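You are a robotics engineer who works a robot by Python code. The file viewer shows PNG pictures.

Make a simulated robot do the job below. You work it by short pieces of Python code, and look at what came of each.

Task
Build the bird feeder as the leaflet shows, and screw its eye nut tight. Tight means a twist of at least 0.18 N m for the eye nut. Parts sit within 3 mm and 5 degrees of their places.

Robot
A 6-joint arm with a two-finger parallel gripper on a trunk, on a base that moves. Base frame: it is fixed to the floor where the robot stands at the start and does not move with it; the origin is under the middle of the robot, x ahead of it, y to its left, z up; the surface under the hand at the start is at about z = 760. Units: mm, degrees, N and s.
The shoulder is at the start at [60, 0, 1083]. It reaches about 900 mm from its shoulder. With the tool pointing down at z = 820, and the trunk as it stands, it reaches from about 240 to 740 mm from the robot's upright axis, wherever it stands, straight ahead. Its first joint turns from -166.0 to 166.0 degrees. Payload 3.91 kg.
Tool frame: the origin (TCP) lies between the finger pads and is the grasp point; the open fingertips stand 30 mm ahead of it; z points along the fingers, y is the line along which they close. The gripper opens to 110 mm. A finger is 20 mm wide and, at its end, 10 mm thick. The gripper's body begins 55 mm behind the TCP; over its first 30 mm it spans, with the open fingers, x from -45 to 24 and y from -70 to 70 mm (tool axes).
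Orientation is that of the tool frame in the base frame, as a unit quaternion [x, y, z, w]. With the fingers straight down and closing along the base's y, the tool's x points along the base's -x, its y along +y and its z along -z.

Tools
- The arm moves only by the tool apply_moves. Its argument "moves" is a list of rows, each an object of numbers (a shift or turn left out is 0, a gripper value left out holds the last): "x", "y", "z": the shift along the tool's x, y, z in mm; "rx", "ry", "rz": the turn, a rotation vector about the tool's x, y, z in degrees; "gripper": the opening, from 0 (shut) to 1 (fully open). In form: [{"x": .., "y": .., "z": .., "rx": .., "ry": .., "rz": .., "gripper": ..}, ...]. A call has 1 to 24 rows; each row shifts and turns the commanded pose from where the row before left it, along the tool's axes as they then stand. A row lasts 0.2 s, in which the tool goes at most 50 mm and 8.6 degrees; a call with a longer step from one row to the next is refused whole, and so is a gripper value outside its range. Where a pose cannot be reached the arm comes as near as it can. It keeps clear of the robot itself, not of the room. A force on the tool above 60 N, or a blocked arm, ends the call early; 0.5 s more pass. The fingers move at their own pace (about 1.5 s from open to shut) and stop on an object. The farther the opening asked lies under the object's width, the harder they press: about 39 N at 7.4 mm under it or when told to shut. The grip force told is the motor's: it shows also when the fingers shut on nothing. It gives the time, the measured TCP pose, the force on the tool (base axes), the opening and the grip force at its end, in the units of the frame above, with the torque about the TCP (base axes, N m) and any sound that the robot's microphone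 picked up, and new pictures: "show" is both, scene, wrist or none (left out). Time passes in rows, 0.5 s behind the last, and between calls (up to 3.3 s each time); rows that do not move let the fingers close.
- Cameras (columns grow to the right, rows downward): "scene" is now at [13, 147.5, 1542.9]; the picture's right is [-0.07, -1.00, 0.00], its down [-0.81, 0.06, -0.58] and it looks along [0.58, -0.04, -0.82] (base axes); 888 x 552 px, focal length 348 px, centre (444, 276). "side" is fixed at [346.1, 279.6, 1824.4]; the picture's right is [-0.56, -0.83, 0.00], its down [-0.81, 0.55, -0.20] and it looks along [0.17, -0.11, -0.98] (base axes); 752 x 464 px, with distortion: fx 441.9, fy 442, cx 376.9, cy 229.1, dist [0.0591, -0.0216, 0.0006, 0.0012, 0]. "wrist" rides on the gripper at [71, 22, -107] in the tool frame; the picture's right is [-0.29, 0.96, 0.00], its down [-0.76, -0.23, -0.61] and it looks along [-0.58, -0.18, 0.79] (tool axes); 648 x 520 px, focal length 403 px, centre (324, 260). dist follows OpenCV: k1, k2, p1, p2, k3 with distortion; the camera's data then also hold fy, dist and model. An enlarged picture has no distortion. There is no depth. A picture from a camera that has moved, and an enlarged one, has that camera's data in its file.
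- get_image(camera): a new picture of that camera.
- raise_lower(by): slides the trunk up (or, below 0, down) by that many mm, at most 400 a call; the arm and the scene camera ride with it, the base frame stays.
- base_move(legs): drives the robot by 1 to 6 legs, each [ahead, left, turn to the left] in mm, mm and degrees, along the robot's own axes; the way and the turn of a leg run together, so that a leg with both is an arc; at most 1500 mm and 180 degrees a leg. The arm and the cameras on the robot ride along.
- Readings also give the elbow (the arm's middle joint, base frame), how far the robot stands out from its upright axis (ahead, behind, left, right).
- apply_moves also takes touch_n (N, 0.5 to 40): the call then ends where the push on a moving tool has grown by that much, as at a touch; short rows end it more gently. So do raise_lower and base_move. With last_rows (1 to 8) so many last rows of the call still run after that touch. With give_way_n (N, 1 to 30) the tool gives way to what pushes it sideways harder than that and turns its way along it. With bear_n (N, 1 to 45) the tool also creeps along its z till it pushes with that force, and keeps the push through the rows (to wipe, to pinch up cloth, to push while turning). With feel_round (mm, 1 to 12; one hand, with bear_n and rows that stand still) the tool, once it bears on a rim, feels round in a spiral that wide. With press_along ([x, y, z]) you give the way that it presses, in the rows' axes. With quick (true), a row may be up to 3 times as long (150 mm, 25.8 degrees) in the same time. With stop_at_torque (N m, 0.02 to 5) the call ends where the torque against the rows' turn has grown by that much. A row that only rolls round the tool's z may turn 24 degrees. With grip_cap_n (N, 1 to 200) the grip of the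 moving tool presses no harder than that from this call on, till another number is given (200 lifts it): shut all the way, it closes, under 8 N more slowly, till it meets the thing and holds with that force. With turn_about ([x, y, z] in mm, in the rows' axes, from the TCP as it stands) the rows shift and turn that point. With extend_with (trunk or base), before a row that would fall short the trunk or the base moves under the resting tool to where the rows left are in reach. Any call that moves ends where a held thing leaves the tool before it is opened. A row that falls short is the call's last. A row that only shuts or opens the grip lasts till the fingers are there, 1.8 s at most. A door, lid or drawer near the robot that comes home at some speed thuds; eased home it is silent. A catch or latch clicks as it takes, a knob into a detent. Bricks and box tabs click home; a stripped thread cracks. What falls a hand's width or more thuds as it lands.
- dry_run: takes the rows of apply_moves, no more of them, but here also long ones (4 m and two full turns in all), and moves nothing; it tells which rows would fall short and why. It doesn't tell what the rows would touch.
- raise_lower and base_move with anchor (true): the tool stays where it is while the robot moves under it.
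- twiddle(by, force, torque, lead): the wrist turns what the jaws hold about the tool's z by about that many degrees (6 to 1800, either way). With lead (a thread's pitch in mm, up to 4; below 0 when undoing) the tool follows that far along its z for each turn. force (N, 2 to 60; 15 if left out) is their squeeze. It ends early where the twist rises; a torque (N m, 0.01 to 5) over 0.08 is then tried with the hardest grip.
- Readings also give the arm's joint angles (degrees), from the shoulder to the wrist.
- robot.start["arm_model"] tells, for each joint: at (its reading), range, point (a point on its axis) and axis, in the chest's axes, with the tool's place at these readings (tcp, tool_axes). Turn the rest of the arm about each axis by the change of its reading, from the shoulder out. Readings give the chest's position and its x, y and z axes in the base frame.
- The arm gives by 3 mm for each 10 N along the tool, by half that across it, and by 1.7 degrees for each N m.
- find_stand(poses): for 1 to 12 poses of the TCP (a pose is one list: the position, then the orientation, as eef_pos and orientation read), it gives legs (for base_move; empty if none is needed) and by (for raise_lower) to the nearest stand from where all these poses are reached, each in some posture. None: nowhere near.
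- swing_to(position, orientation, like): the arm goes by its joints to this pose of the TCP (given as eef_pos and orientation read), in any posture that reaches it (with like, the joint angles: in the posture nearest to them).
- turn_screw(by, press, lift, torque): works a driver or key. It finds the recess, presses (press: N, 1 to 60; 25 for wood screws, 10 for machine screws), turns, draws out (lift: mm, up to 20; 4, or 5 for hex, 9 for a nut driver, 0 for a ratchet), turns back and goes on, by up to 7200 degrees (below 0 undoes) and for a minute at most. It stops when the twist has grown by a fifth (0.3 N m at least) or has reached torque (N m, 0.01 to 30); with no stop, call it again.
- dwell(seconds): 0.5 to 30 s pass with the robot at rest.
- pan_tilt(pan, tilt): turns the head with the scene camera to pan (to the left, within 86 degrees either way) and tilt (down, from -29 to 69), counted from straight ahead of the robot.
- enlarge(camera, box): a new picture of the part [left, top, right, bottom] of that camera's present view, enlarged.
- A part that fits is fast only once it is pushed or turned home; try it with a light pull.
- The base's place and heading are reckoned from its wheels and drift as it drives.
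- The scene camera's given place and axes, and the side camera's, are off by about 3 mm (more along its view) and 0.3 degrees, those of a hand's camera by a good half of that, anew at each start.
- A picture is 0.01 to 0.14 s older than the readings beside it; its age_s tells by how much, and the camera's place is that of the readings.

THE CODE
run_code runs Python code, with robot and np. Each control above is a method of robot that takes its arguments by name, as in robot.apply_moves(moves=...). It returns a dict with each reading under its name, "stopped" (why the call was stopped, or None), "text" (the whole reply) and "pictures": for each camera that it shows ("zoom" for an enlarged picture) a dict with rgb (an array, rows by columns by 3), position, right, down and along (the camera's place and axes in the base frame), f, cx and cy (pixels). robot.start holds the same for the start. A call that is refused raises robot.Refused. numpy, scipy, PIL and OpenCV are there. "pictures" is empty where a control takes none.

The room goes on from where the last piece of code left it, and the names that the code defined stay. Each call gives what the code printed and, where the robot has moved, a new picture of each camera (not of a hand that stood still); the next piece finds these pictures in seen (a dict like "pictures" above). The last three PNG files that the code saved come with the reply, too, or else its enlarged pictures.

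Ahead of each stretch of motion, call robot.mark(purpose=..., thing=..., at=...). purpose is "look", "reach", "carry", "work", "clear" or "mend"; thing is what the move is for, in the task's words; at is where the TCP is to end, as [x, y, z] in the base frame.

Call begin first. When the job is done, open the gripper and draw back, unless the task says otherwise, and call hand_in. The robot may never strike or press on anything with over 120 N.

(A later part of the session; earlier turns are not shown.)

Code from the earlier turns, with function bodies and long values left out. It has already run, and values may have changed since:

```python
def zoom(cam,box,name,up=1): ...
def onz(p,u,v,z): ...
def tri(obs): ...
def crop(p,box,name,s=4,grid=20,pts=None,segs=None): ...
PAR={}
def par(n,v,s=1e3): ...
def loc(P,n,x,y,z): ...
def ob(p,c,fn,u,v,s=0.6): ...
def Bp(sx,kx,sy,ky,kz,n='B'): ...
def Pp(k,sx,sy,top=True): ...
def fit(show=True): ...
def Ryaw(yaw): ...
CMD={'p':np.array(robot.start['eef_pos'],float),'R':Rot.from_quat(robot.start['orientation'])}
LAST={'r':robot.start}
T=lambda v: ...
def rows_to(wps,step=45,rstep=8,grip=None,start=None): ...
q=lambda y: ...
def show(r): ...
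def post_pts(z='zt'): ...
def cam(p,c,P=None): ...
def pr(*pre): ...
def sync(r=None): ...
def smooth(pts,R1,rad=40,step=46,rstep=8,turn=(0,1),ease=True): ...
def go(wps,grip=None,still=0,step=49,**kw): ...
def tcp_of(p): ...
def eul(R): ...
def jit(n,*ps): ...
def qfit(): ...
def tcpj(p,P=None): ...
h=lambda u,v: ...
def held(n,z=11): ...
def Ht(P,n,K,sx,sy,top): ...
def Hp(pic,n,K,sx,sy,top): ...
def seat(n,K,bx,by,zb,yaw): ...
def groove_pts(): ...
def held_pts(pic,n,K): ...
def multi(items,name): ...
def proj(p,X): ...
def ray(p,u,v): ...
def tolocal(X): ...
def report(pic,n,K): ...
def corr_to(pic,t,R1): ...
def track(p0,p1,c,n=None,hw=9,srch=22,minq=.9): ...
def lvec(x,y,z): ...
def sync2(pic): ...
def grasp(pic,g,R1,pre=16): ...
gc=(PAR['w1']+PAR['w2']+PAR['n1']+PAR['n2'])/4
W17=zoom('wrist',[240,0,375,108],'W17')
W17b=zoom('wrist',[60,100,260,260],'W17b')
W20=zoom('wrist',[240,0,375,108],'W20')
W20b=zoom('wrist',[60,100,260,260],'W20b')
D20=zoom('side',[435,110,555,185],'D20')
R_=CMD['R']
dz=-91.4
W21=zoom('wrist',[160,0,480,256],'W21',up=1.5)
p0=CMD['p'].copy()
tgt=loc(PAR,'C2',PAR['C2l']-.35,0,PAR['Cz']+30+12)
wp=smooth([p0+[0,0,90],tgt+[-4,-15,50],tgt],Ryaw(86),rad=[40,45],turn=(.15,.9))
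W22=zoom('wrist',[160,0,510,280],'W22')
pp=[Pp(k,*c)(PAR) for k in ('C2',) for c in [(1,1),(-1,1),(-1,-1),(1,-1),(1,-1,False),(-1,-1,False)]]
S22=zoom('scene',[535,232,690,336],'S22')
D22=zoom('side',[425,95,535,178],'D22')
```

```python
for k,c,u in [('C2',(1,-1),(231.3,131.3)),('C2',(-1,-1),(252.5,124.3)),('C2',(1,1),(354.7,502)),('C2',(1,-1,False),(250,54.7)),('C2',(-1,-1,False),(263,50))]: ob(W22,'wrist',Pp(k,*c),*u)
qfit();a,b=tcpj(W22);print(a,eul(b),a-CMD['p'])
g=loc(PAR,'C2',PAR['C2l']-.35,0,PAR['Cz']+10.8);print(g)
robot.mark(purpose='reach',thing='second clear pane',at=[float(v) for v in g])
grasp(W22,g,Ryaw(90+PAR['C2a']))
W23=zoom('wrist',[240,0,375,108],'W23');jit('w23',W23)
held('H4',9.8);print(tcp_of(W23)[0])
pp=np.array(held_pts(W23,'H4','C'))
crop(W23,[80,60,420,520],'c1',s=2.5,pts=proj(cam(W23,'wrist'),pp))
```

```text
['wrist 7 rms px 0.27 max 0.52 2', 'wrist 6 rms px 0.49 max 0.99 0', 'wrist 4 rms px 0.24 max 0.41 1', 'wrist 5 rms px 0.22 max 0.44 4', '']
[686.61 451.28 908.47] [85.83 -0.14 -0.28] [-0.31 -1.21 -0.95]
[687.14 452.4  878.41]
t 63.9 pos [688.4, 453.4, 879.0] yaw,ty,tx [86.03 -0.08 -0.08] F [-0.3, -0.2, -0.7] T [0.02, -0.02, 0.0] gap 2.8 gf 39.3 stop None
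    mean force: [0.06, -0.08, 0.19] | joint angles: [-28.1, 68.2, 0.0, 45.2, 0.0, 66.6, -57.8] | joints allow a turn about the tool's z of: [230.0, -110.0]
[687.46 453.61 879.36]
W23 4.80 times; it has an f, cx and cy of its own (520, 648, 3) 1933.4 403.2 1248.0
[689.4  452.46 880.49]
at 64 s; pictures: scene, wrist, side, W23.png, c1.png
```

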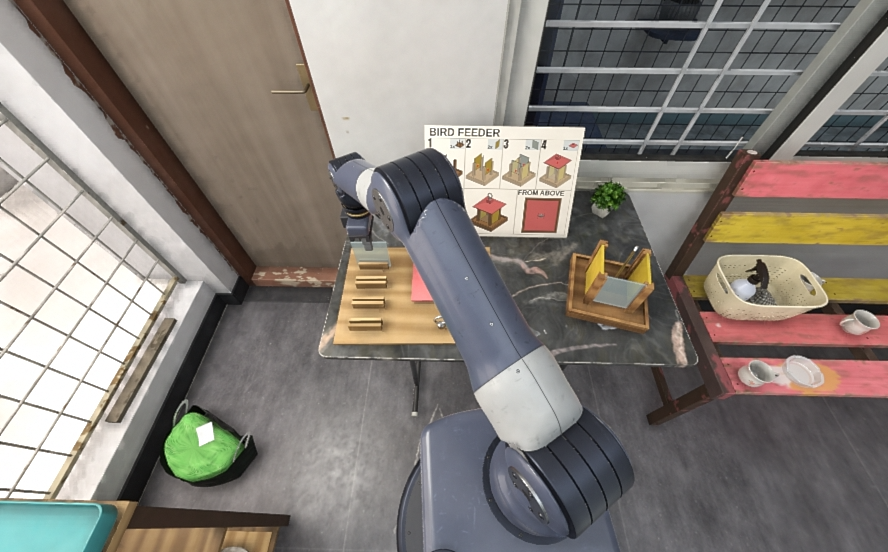

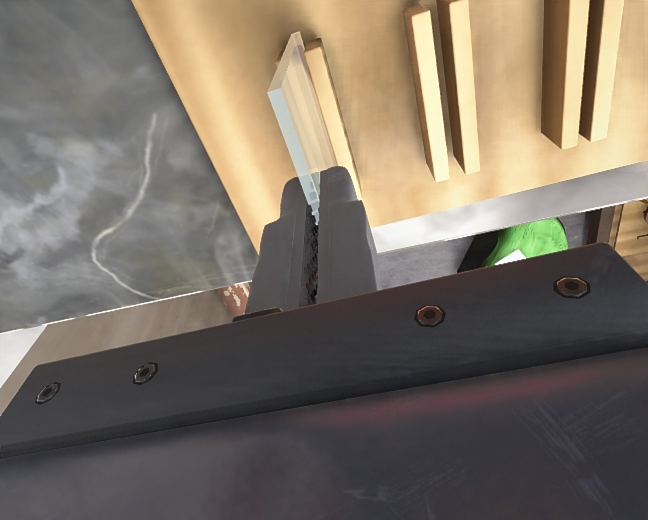

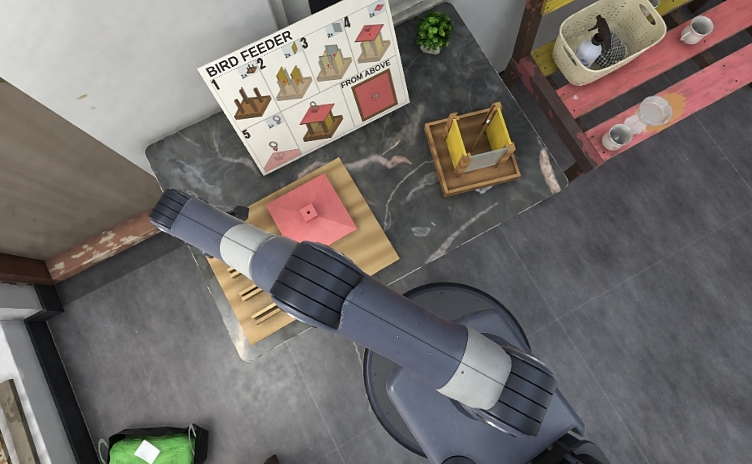

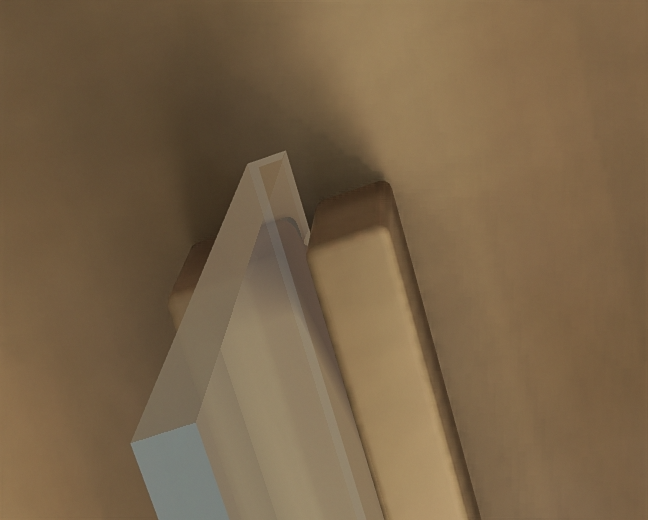

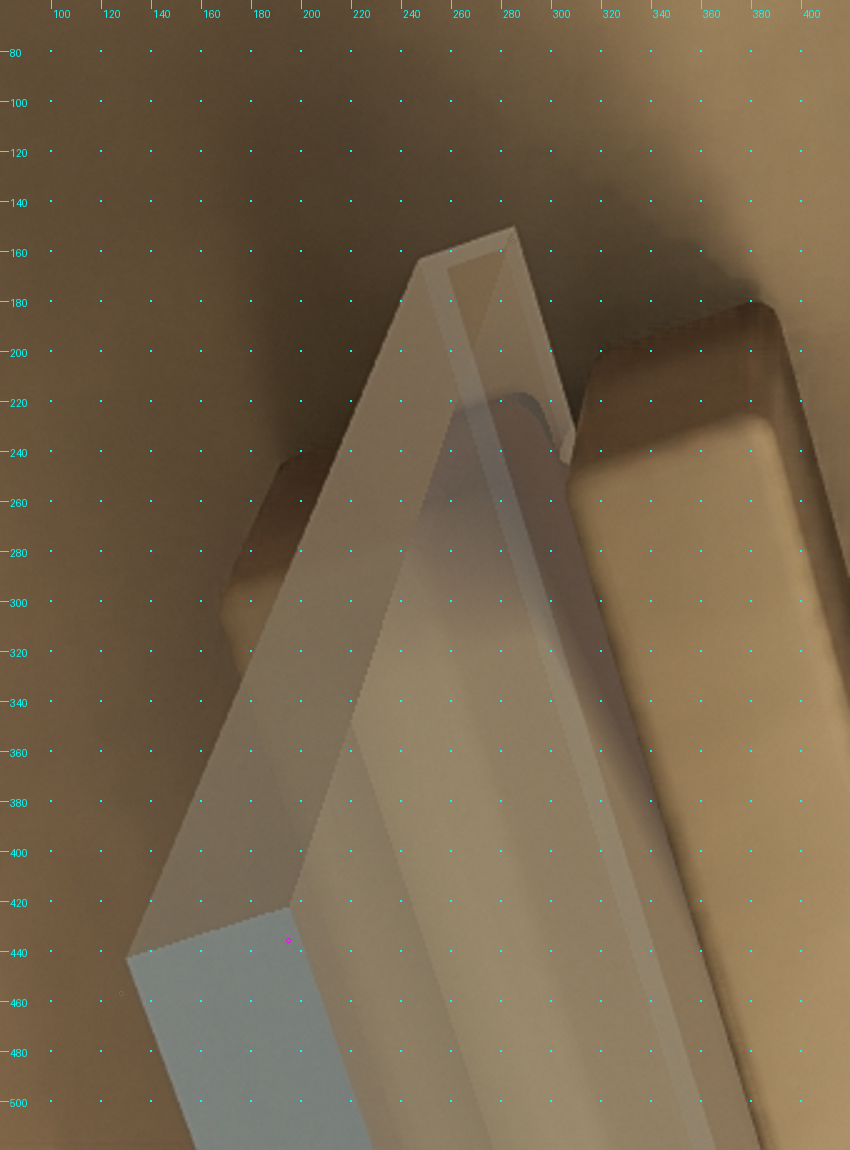

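```python
par('H4z',11.8,.7)
for c,u in [((1,-1,1),(130,442.5)),((1,1,1),(195.5,421.7)),((1,-1,0),(247,163)),((1,1,0),(285.3,149.7))]: ob(W23,'wrist',Hp(W23,'H4','C',*c),*u,.9)
qfit();pr('H4')
t,R1=seat('H4','C',gc,0,PAR['zt']+4,90);print(t,eul(R1))
OFF=np.array([0,-.3,-.5])
robot.mark(purpose='carry',thing='second clear pane',at=[float(t[0]),float(t[1]),903.])
p0=CMD['p']
wp=smooth([p0+[0,0,110],t-OFF+[5,15,55],t-OFF+[0,0,6]],R1,rad=[65,40],turn=(.17,.8))+[(t-OFF+[0,0,2],R1),(t-OFF,R1)]
print(robot.dry_run(moves=rows_to(wp,step=49)[0])['text'])
r=go(wp,still=1)
W24=zoom('wrist',[240,0,375,108],'W24');W24b=zoom('wrist',[410,80,545,188],'W24b');jit('w24',W24,W24b)
D24=zoom('side',[420,75,540,150],'D24');S24=zoom('scene',[535,185,683,277],'S24');jit('s24',S24)
pp=np.array(groove_pts()+held_pts(W24,'H4','C'))
crop(D24,[170,100,450,330],'c4',s=3,pts=proj(cam(D24,'side'),pp))
crop(S24,[370,160,560,400],'c5',s=3,pts=proj(cam(S24,'scene'),pp))
multi(['c4','c5'],'c3')
crop(W24,[100,0,420,520],'c1',s=2.5,pts=proj(cam(W24,'wrist'),pp))
crop(W24b,[60,160,620,480],'c2',s=2.4,pts=proj(cam(W24b,'wrist'),pp))
```

```text
['wrist 6 rms px 0.49 max 0.99 0', 'wrist 4 rms px 0.24 max 0.41 1', 'wrist 5 rms px 0.22 max 0.43 2', 'wrist 4 rms px 0.16 max 0.34 2', '']
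H4x 0.28; H4y -0.01; H4z 11.75; H4rx -0.05; H4ry -0.01; H4rz -0.00
[ 605.13 -175.03 1008.02] [69.95 -0.04 -0.02]
every row is in reach
t 68.8 pos [604.2, -175.1, 1008.4] yaw,ty,tx [69.89 -0.23 -0.12] F [0.2, -0.3, 0.0] T [-0.02, 0.0, 0.01] gap 2.8 gf 39.2 stop None
    joint angles: [35.4, 49.6, 0.0, 57.4, -0.1, 72.7, -105.1] | joints allow a turn about the tool's z of: [270.0, -60.0]
    rows 21 cmd [ 605.13 -174.73 1008.52] err [-0.93 -0.37 -0.12]
W24 4.80 times; it has an f, cx and cy of its own (520, 648, 3) 1933.4 403.2 1248.0
W24b 4.80 times; it has an f, cx and cy of its own (520, 648, 3) 1933.4 -412.8 864.8
D24 6.14 times; it has an f, cx and cy of its own (459, 752, 3) 2714.3 -251.0 939.9
S24 6.00 times; it has an f, cx and cy of its own (552, 888, 3) 2090.2 -546.0 546.0
at 69 s; pictures: scene, wrist, side, c3.png, c1.png, c2.png
```

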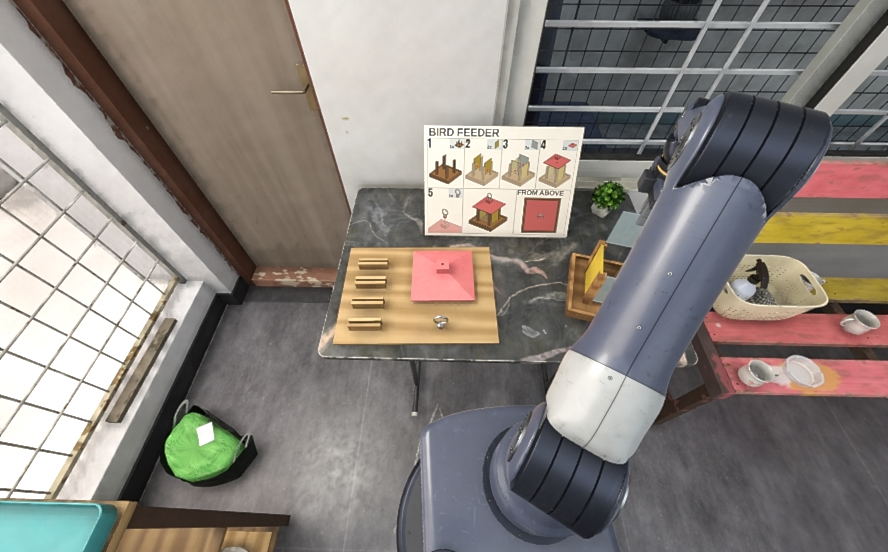

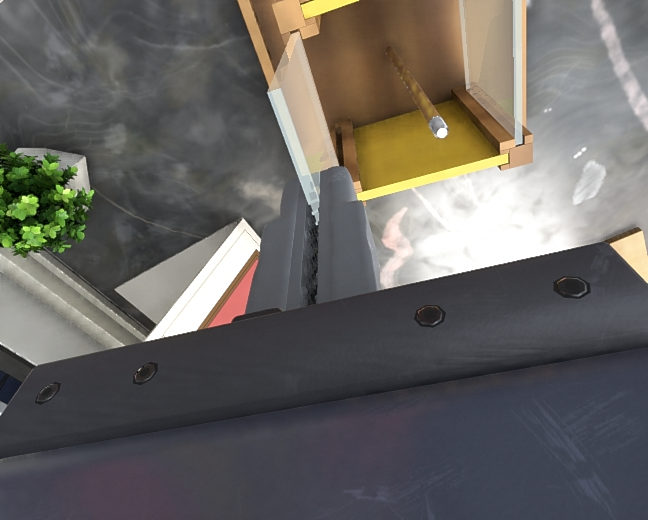

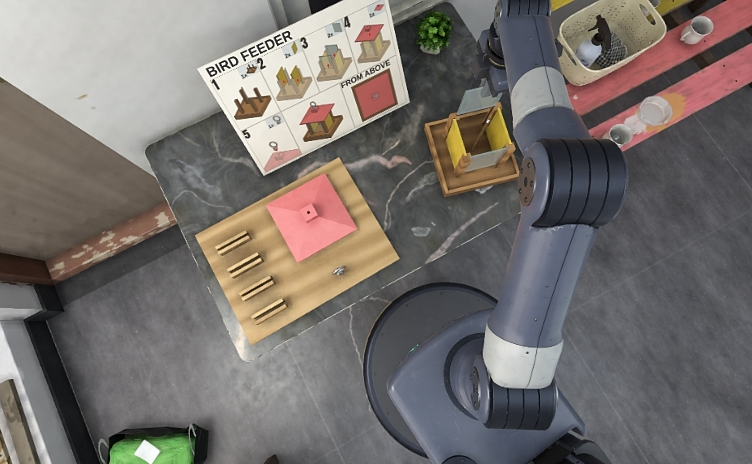

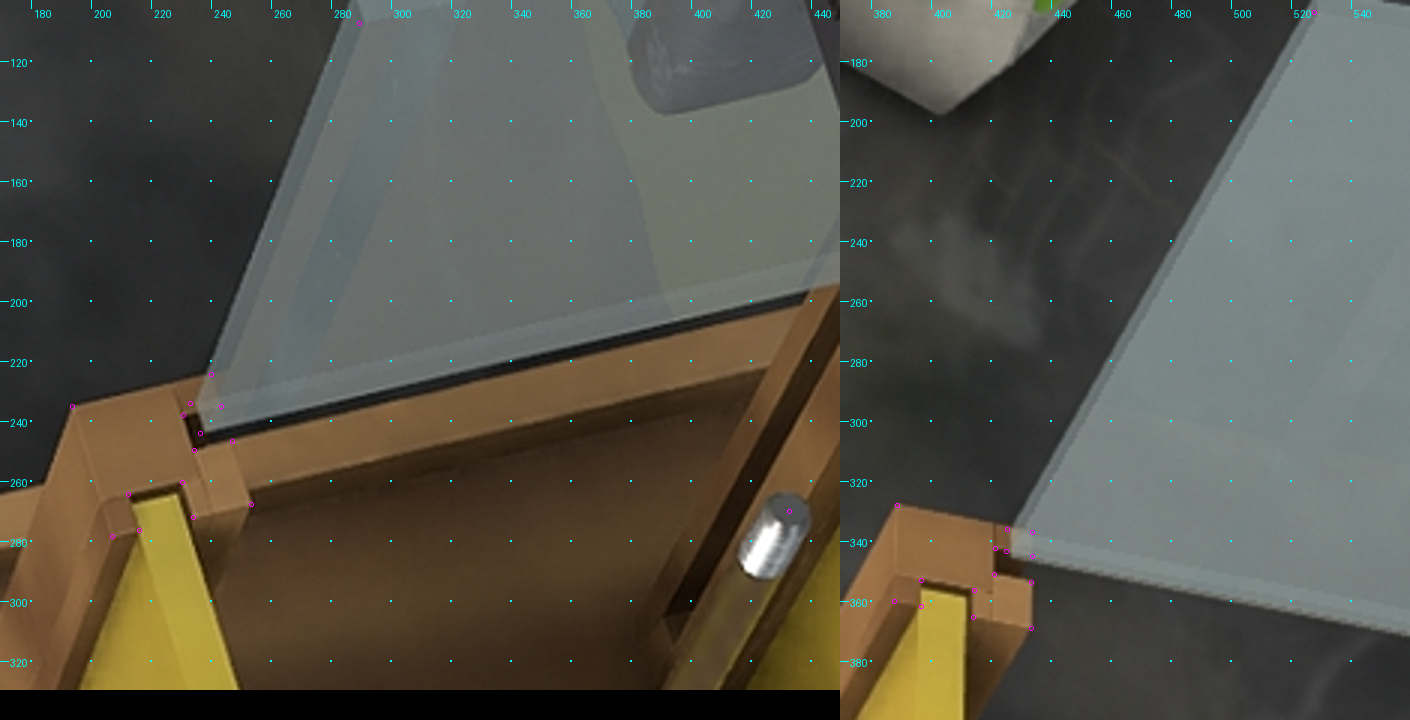

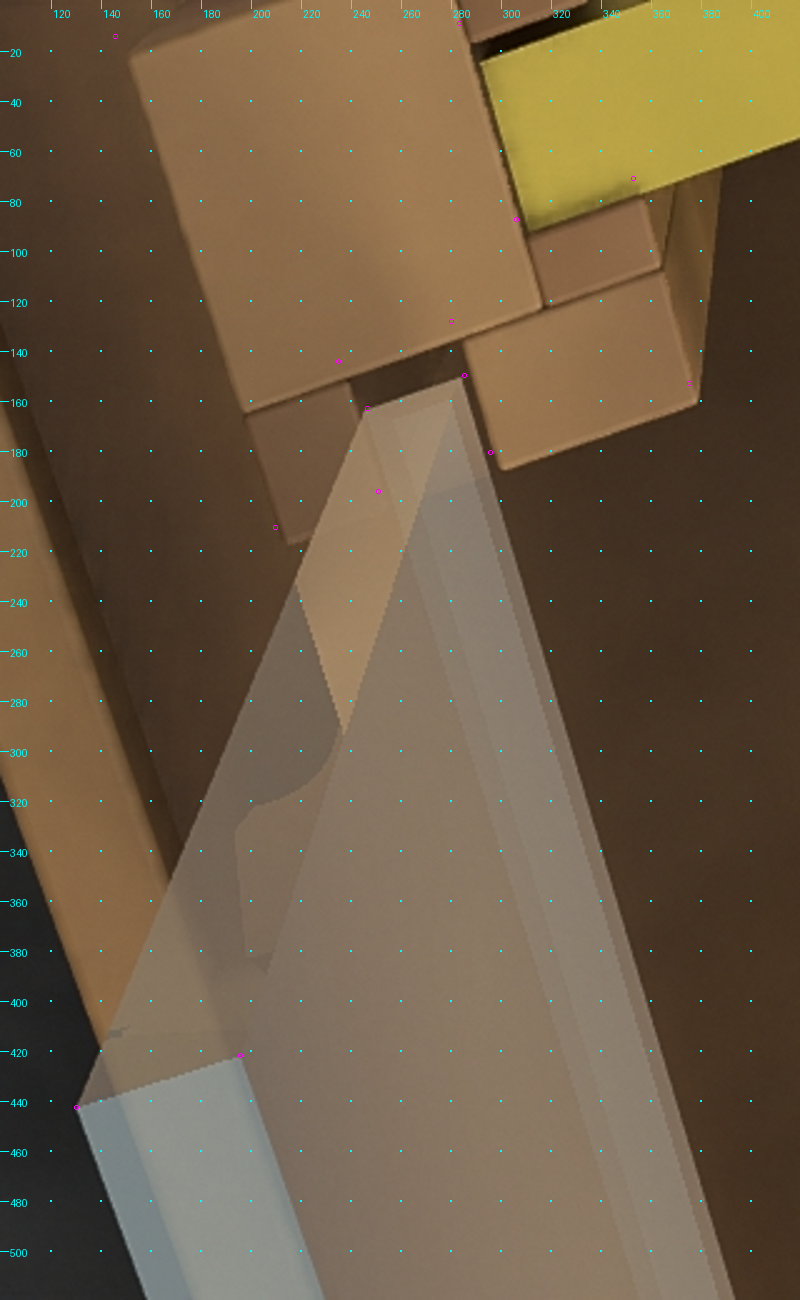

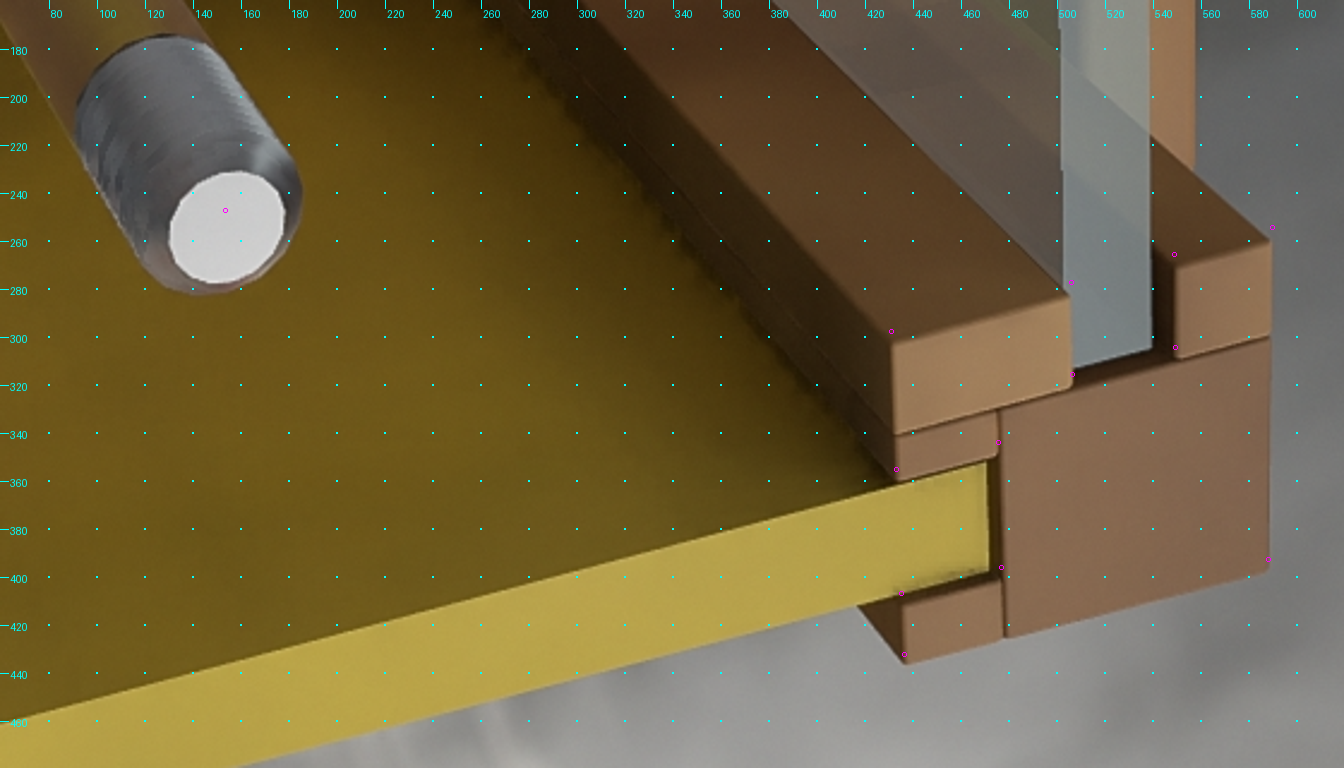

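```python
for a,u,v in [((1,'po',-1,'po','zt'),150.5,22.5),((1,'po',-1,'pi','zt'),214.5,217.5),((1,'pi',-1,'pi','zt'),379.3,160.7),((1,'pi',-1,'w2','zt'),356.5,77.3),((1,'n2',-1,'pi','zt'),300.3,188),((1,'n2',-1,'pg','zt'),284.7,135.3),((1,'n1',-1,'pg','zt'),239,151)]: ob(W24,'wrist',Bp(*a),u,v,.9)
for a,u,v in [((-1,'pi',1,'pi','zt'),430.7,302),((-1,'n2',1,'pi','zt'),505,281.5),((-1,'n1',1,'pi','zt'),548.3,270),((-1,'po',1,'pi','zt'),589.3,259),((-1,'po',1,'po','zt'),588,397.3),((-1,'pi',1,'po','zt'),436.7,436.3),((0,0,0,0,'zrod'),154.2,254)]: ob(W24b,'wrist',Bp(*a),u,v,.9)
for c,u in [((-1,1,0),(237.7,243.7)),((-1,-1,0),(234.7,233.7))]: ob(D24,'side',Hp(W24,'H4','C',*c),*u)
for a,u,v in [((1,'po',1,'po','zt'),193.7,235),((1,'pi',1,'pi','zt'),253.3,267.7)]: ob(D24,'side',Bp(*a),u,v)
ob(S24,'scene',Hp(W24,'H4','C',-1,1,0),426.7,344.7)
for a,u,v in [((1,'po',1,'po','zt'),388.5,327.7),((1,'pi',1,'pi','zt'),433.3,369),((1,'n2',1,'pi','zt'),433.5,353.5)]: ob(S24,'scene',Bp(*a),u,v)
qfit();report(W24,'H4','C');print(gc)
```

```text
['wrist 7 rms px 0.43 max 1.18 3', 'wrist 7 rms px 0.32 max 0.69 1', 'side 4 rms px 0.11 max 0.2 3', 'scene 4 rms px 0.22 max 0.52 0', '']
end 1 bottom [ 51.48 -45.26   4.55] top [ 51.41 -45.   104.67]
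end -1 bottom [51.81 45.35  4.31] top [ 51.74  45.61 104.43]
tcp [ 604.71 -174.57 1009.16] [69.68 -0.07 -0.15] raw [ 604.86 -173.95 1008.73] [69.67 -0.07 -0.12] off [-0.41  0.16  0.64] [69.95 -0.04 -0.02]
51.997719565643976
at 69 s; pictures: none, as the robot has not moved
```

```python
p0=CMD['p'].copy();R_=CMD['R'];dz=-105.0
r=go([(p0+lvec(.35,0,-2),R_),(p0+lvec(.35,0,-4),R_),(p0+lvec(.35,0,-6),R_),(p0+lvec(.35,0,-10),R_),(p0+lvec(.35,-.1,dz+3),R_),(p0+lvec(.35,-.1,dz+1),R_),(p0+lvec(.35,-.1,dz-1),R_),(p0+lvec(.35,-.1,dz-2.5),R_)],touch_n=5,step=25)
W25=zoom('wrist',[160,0,480,256],'W25',up=1.5)
D25=zoom('side',[420,75,540,150],'D25',up=1.5)
```

```text
t 74.1 pos [605.6, -175.0, 903.3] yaw,ty,tx [69.8  0.  -0. ] F [-1.1, 1.3, 2.1] T [0.11, 0.03, 0.03] gap 2.8 gf 38.7 stop None
    joint angles: [35.5, 58.3, 0.0, 61.0, 0.0, 60.6, -105.2] | joints allow a turn about the tool's z of: [270.0, -60.0]
    rows 11 cmd [ 605.42 -174.94  901.02] err [ 0.18 -0.06  2.28]
W25 2.03 times; it has an f, cx and cy of its own (520, 648, 3) 815.7 332.1 526.5
D25 6.14 times; it has an f, cx and cy of its own (459, 752, 3) 2714.3 -251.0 939.9
at 74 s; pictures: scene, wrist, side, W25.png, D25.png
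```

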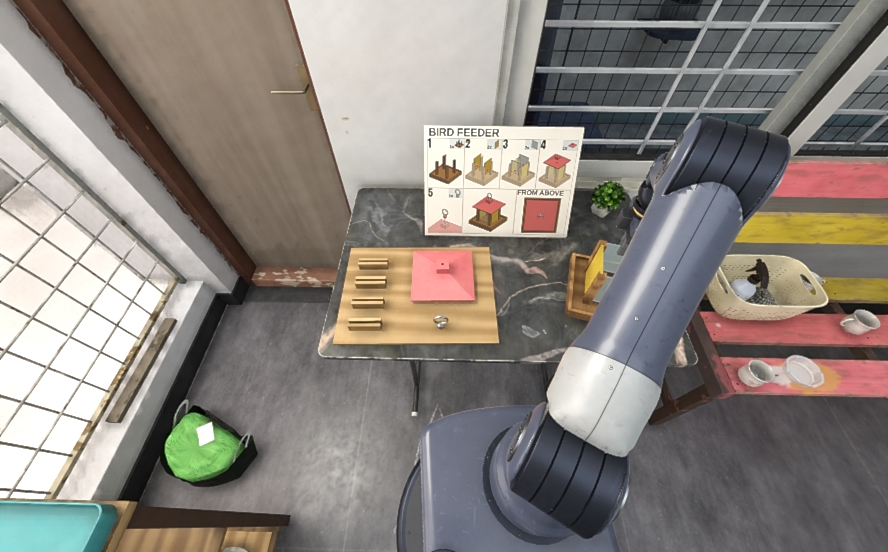

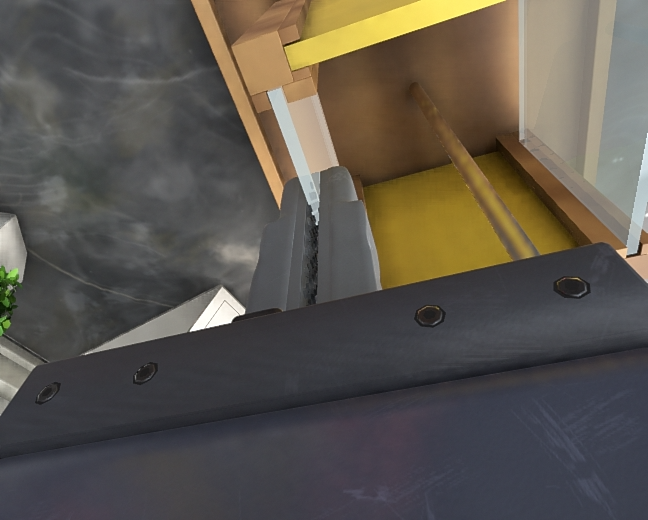

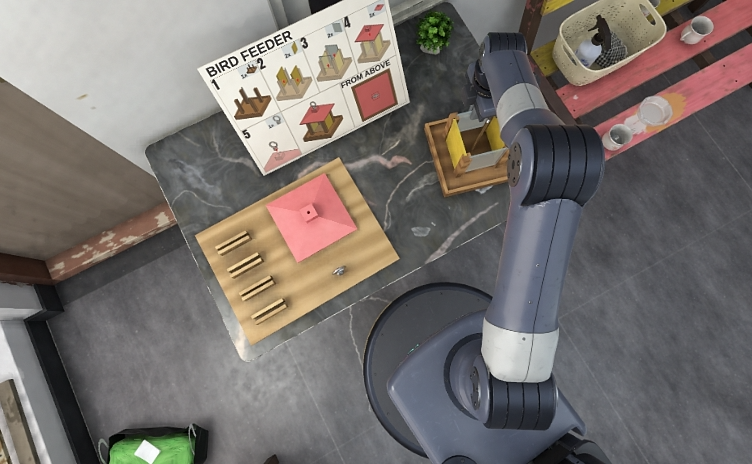

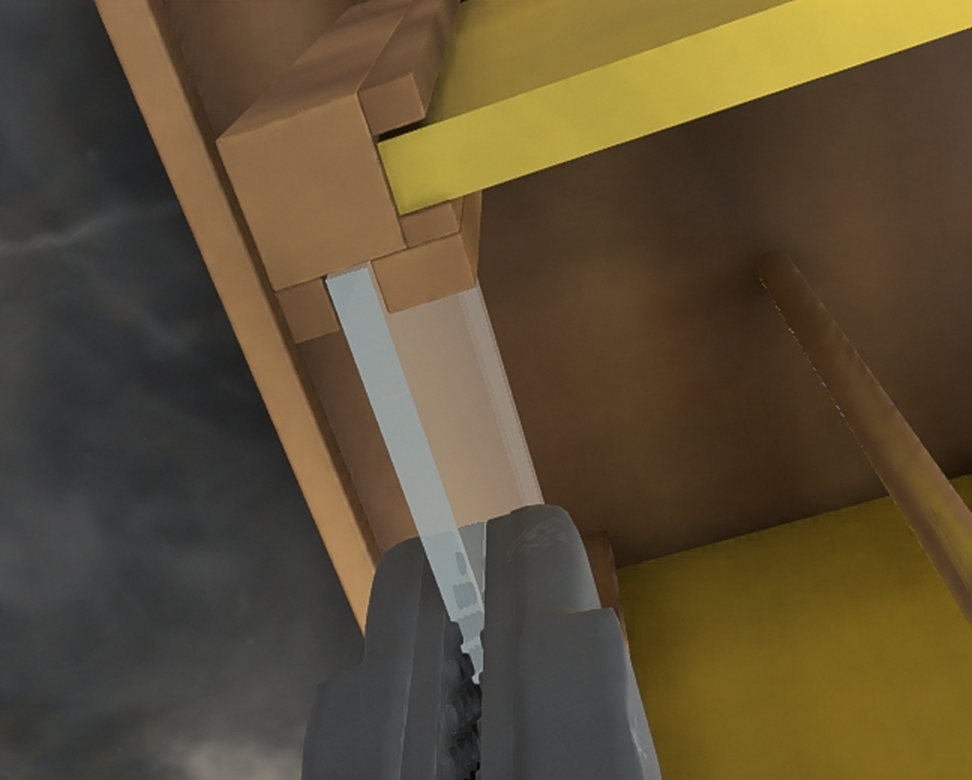

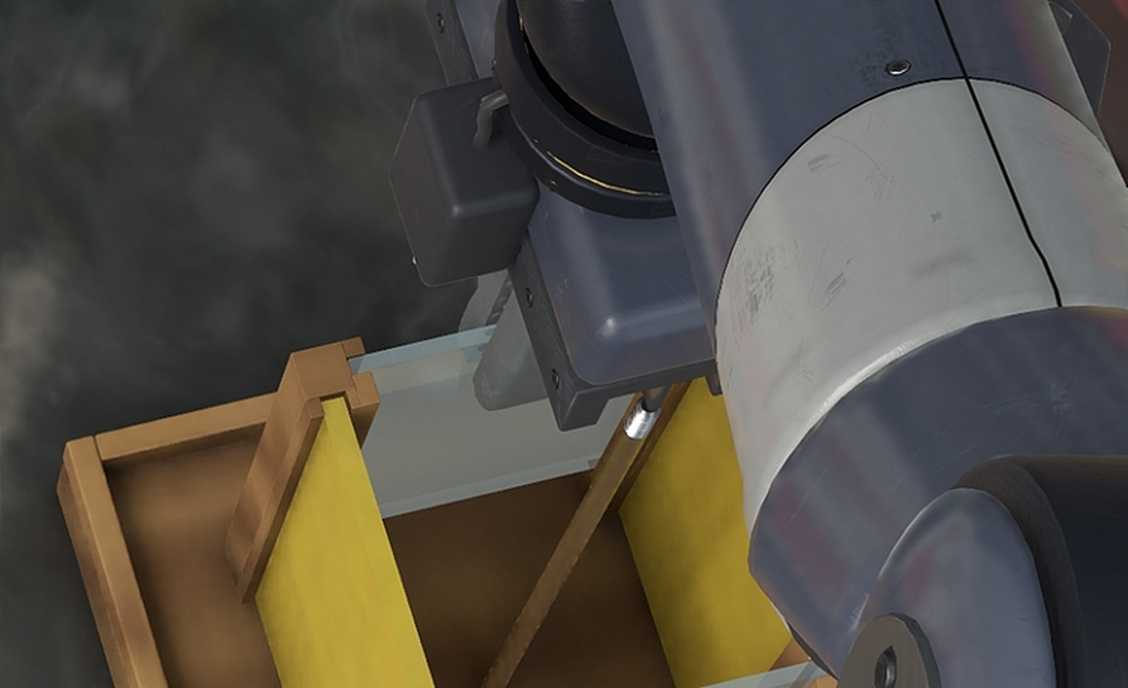

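```python
p0=CMD['p'].copy()
robot.mark(purpose='clear',thing='second clear pane',at=[float(p0[0]),float(p0[1]),960.])
show(robot.apply_moves(moves=[dict(gripper=24/110)]))
tgt=loc(PAR,'R',0,0,PAR['zk']+30+12)
robot.mark(purpose='reach',thing='roof',at=[float(tgt[0]),float(tgt[1]),836.])
wp=smooth([p0+[0,0,85],tgt+[0,-25,65],tgt],Ryaw(90+PAR['Ra']),rad=[40,55],turn=(.2,.9))
wp[4]=(wp[4][0],wp[4][1],50/110)
print([w[0].round(0).tolist() for w in wp])
r=go(wp,still=1)
W26=zoom('wrist',[100,0,540,352],'W26');jit('w26',W26)
def roof_pts(): return [Bp(sx,k,sy,k,z,n='R')(PAR) for sx in (1,-1) for sy in (1,-1) for k,z in (('rw','ze'),('kw','zk'),('kw','zkb'))]+[Bp(0,0,0,0,'zk',n='R')(PAR)]
S26=zoom('scene',[535,232,690,336],'S26');jit('s26',S26)
D26=zoom('side',[425,95,535,178],'D26')
crop(S26,[180,30,690,540],'c2',s=2,pts=proj(cam(S26,'scene'),np.array(groove_pts())))
crop(D26,[120,10,660,420],'c3',s=2.2,pts=proj(cam(D26,'side'),np.array(groove_pts())))
crop(W26,[0,0,648,520],'c1',s=2.2,pts=proj(cam(W26,'wrist'),np.array(roof_pts())))
```

```text
t 74.7 pos [605.2, -175.1, 901.2] yaw,ty,tx [69.8  0.  -0. ] F [0.6, -0.4, 0.2] T [-0.03, 0.0, 0.02] gap 23.9 gf 0.0 stop None
    mean force: [-0.16, -0.23, 0.29] | joint angles: [35.5, 58.5, 0.0, 61.0, 0.0, 60.5, -105.3] | joints allow a turn about the tool's z of: [270.0, -60.0]
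[[605.0, -175.0, 925.0], [606.0, -170.0, 968.0], [609.0, -132.0, 980.0], [612.0, -89.0, 974.0], [616.0, -46.0, 969.0], [619.0, -3.0, 963.0], [623.0, 40.0, 957.0], [626.0, 82.0, 951.0], [629.0, 125.0, 945.0], [633.0, 168.0, 939.0], [636.0, 211.0, 931.0], [638.0, 245.0, 905.0], [639.0, 260.0, 879.0], [639.0, 265.0, 865.0]]
t 78.6 pos [639.4, 264.5, 864.9] yaw,ty,tx [86.03 -0.15 -0.33] F [0.4, -0.8, 1.0] T [0.02, -0.02, 0.01] gap 49.7 gf 0.1 stop None
    joint angles: [-12.2, 54.9, 0.0, 77.0, -0.3, 48.0, -73.6] | joints allow a turn about the tool's z of: [240.0, -100.0]
    rows 15 cmd [638.67 265.4  864.72] err [ 0.73 -0.9   0.18]
W26 1.47 times; it has an f, cx and cy of its own (520, 648, 3) 593.2 329.9 382.9
S26 5.31 times; it has an f, cx and cy of its own (552, 888, 3) 1849.1 -450.3 233.5
D26 5.55 times; it has an f, cx and cy of its own (459, 752, 3) 2452.4 -191.6 740.0
at 79 s; pictures: scene, wrist, side, c2.png, c3.png, c1.png
```

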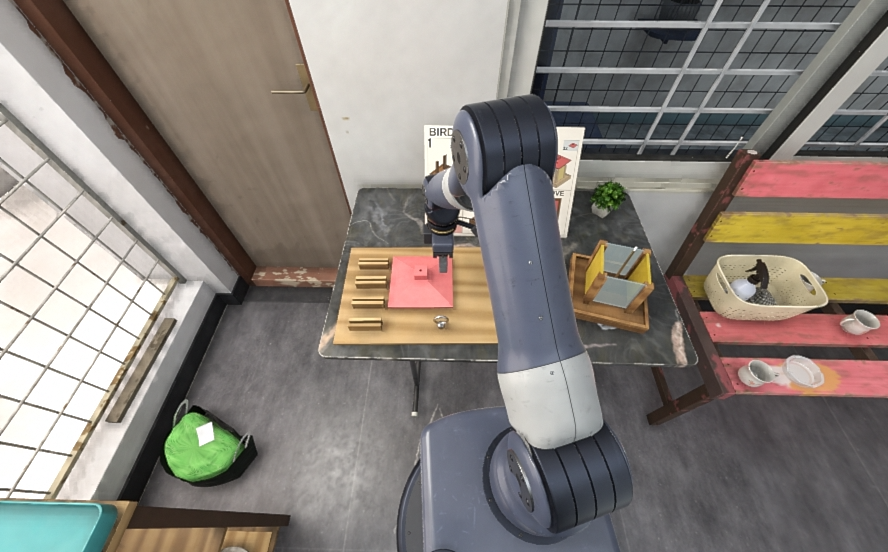

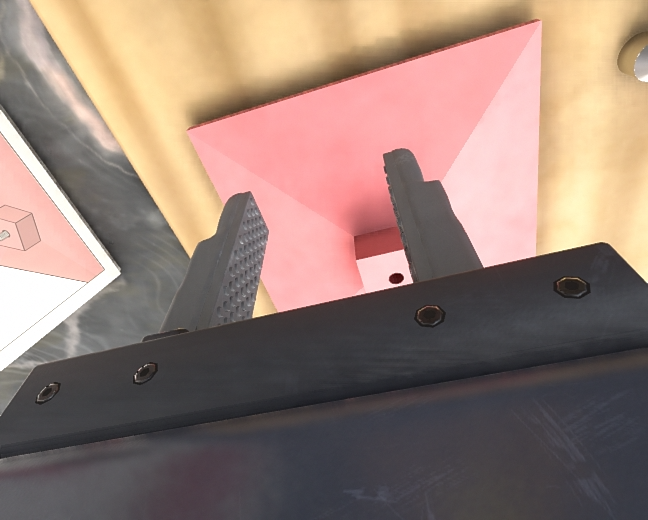

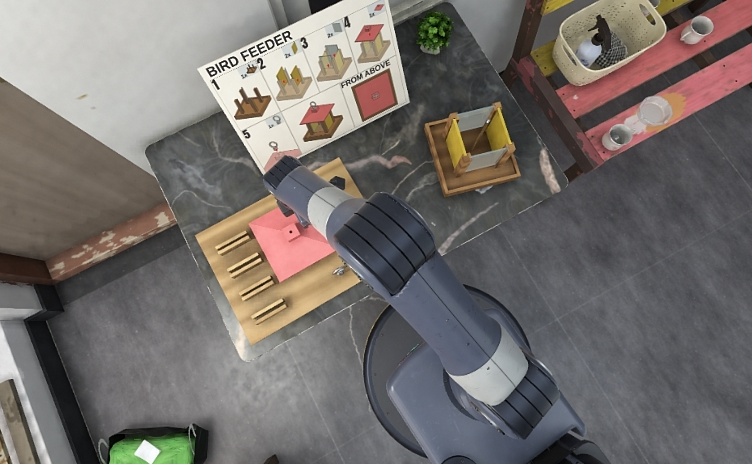

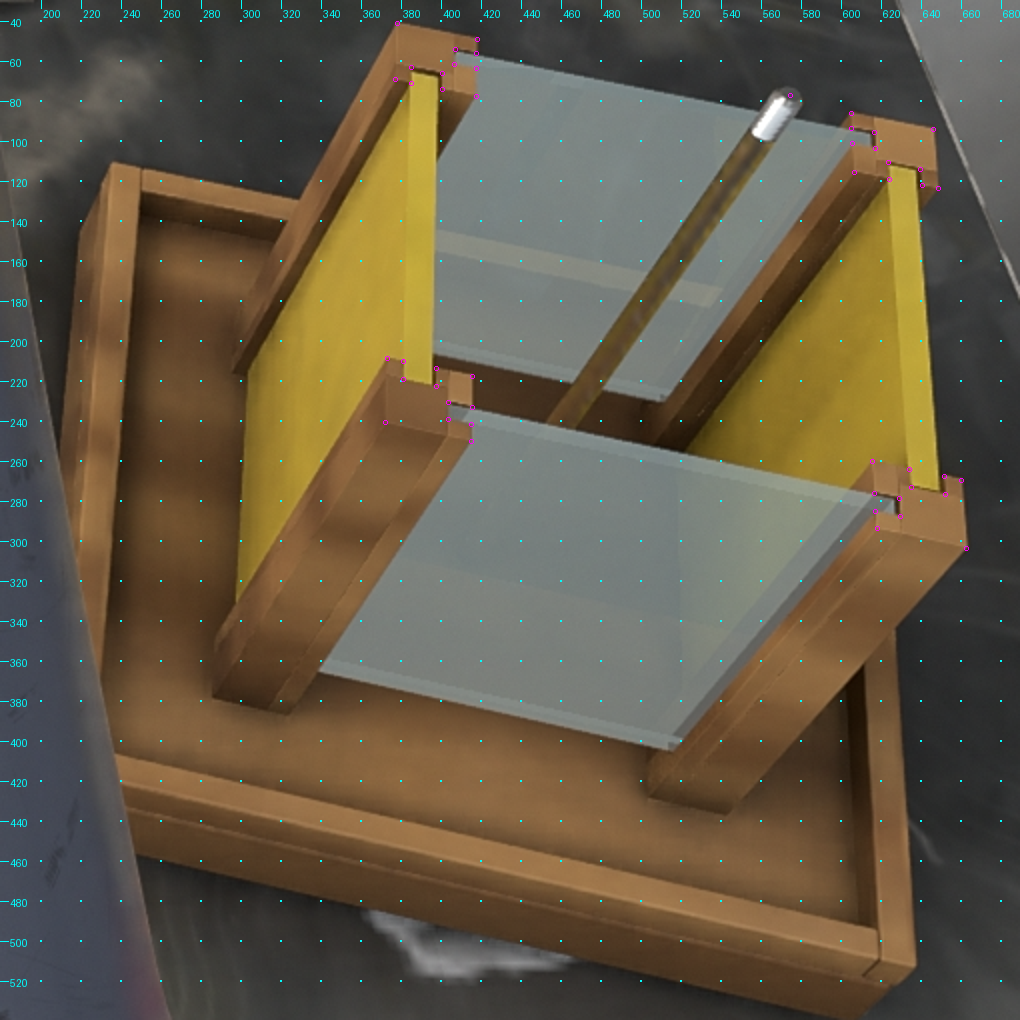

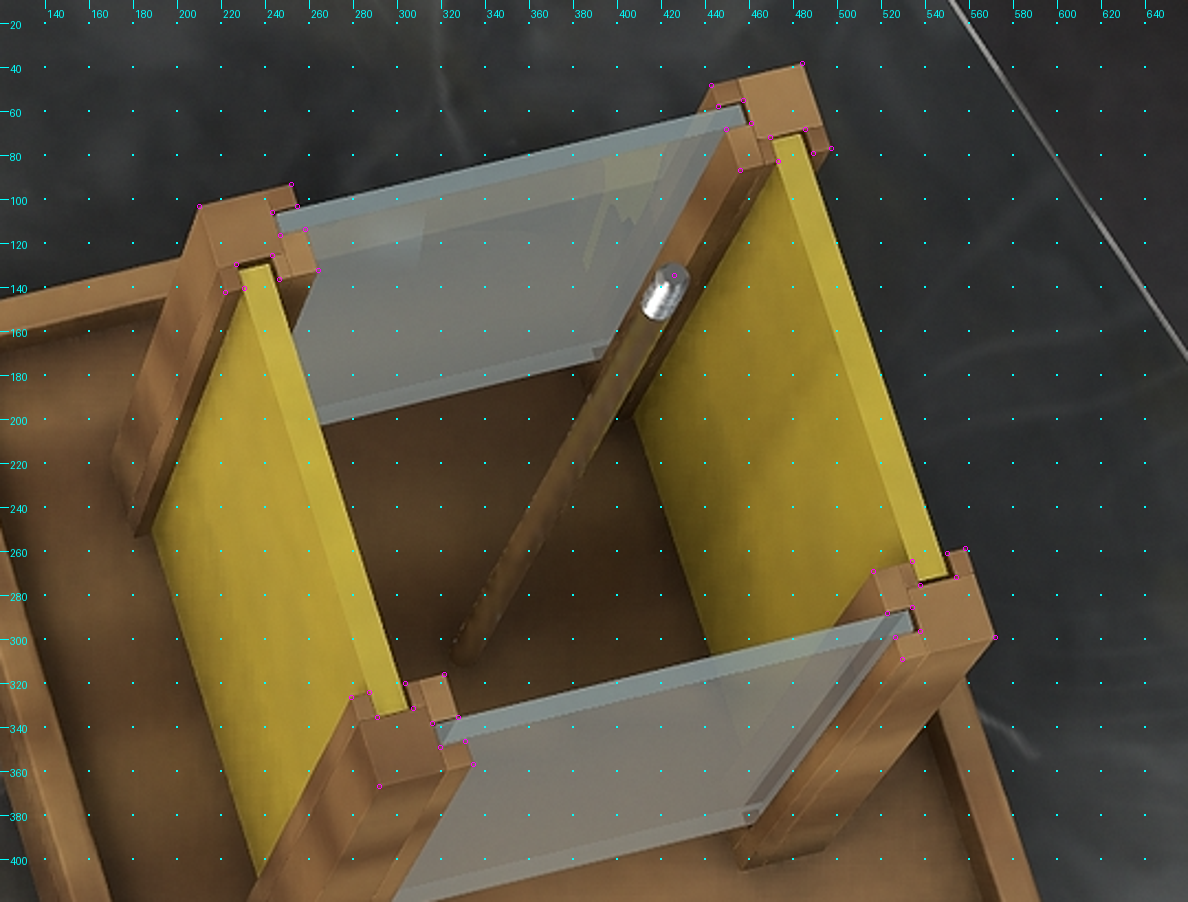

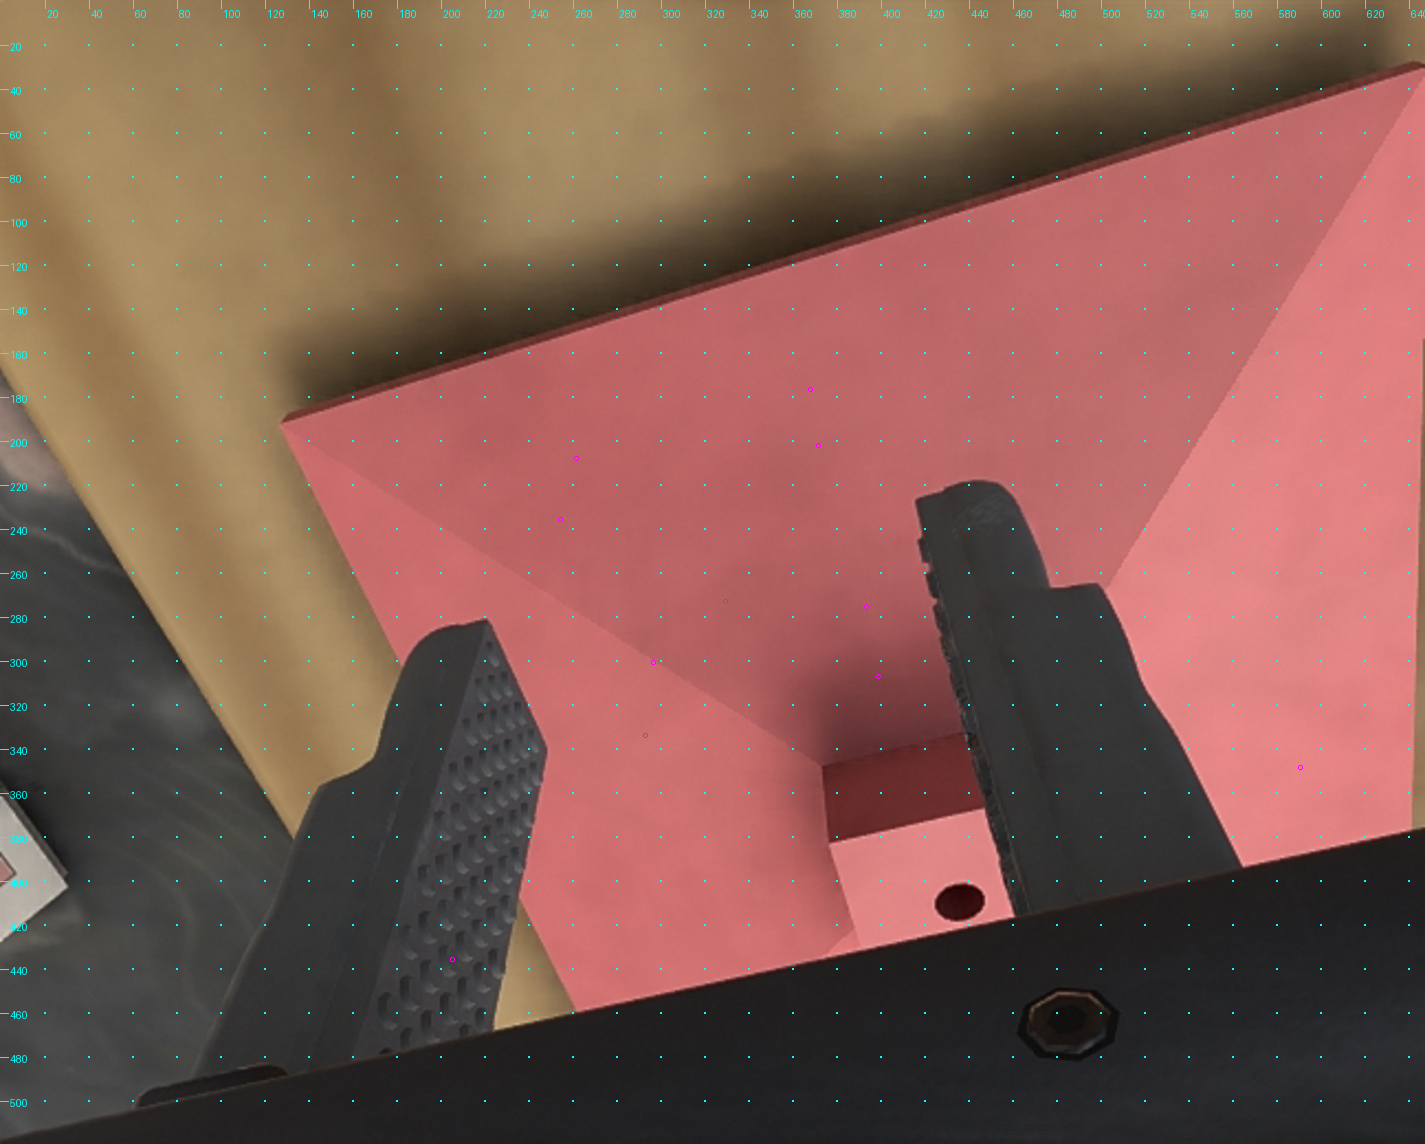

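```python
print(LAST['r']['text'])
W26b=zoom('wrist',[420,0,648,183],'W26b');jit('w26',W26b)
S27=zoom('scene',[350,242,498,334],'S27');jit('s26',S27)
D27=zoom('side',[230,195,375,290],'D27')
crop(S27,[200,40,660,540],'c1',s=2.6)
crop(D27,[90,0,620,459],'c2',s=2.6)
crop(W26b,[280,0,648,300],'c3',s=2.6)
```

```text
time: 78.6
eef_pos: [639.4, 264.5, 864.9]
orientation: [-0.682, 0.731, -0.003, -0.001]
wrist_force: [0.4, -0.8, 1.0]
wrist_torque: [0.02, -0.02, 0.01]
finger_gap: 49.7
grasp_force: 0.1
joint angles: [-12.2, 54.9, 0.0, 77.0, -0.3, 48.0, -73.6]
elbow: [412.9, 219.1, 1319.6]
joints allow a turn about the tool's z of: [240.0, -100.0]
trunk travel left (down, up): [-523.0, 67.0]
robot x, y, heading: [77.5, 155.9, 0.3]
stands out: [618.0, 296.0, 296.0, 296.0]
chest position: [79.5, 157.0, 1082.0]
chest axes: [[1.0, 0.0014, -0.001], [-0.0014, 1.0, -0.0007], [0.001, 0.0007, 1.0]]
head pan, tilt: [-4.2, 54.7]
W26b 2.84 times; it has an f, cx and cy of its own (520, 648, 3) 1144.5 -272.7 738.8
S27 6.00 times; it has an f, cx and cy of its own (552, 888, 3) 2090.2 564.0 204.0
D27 4.83 times; it has an f, cx and cy of its own (459, 752, 3) 2136.0 733.9 164.6
at 79 s; pictures: c1.png, c2.png, c3.png
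```

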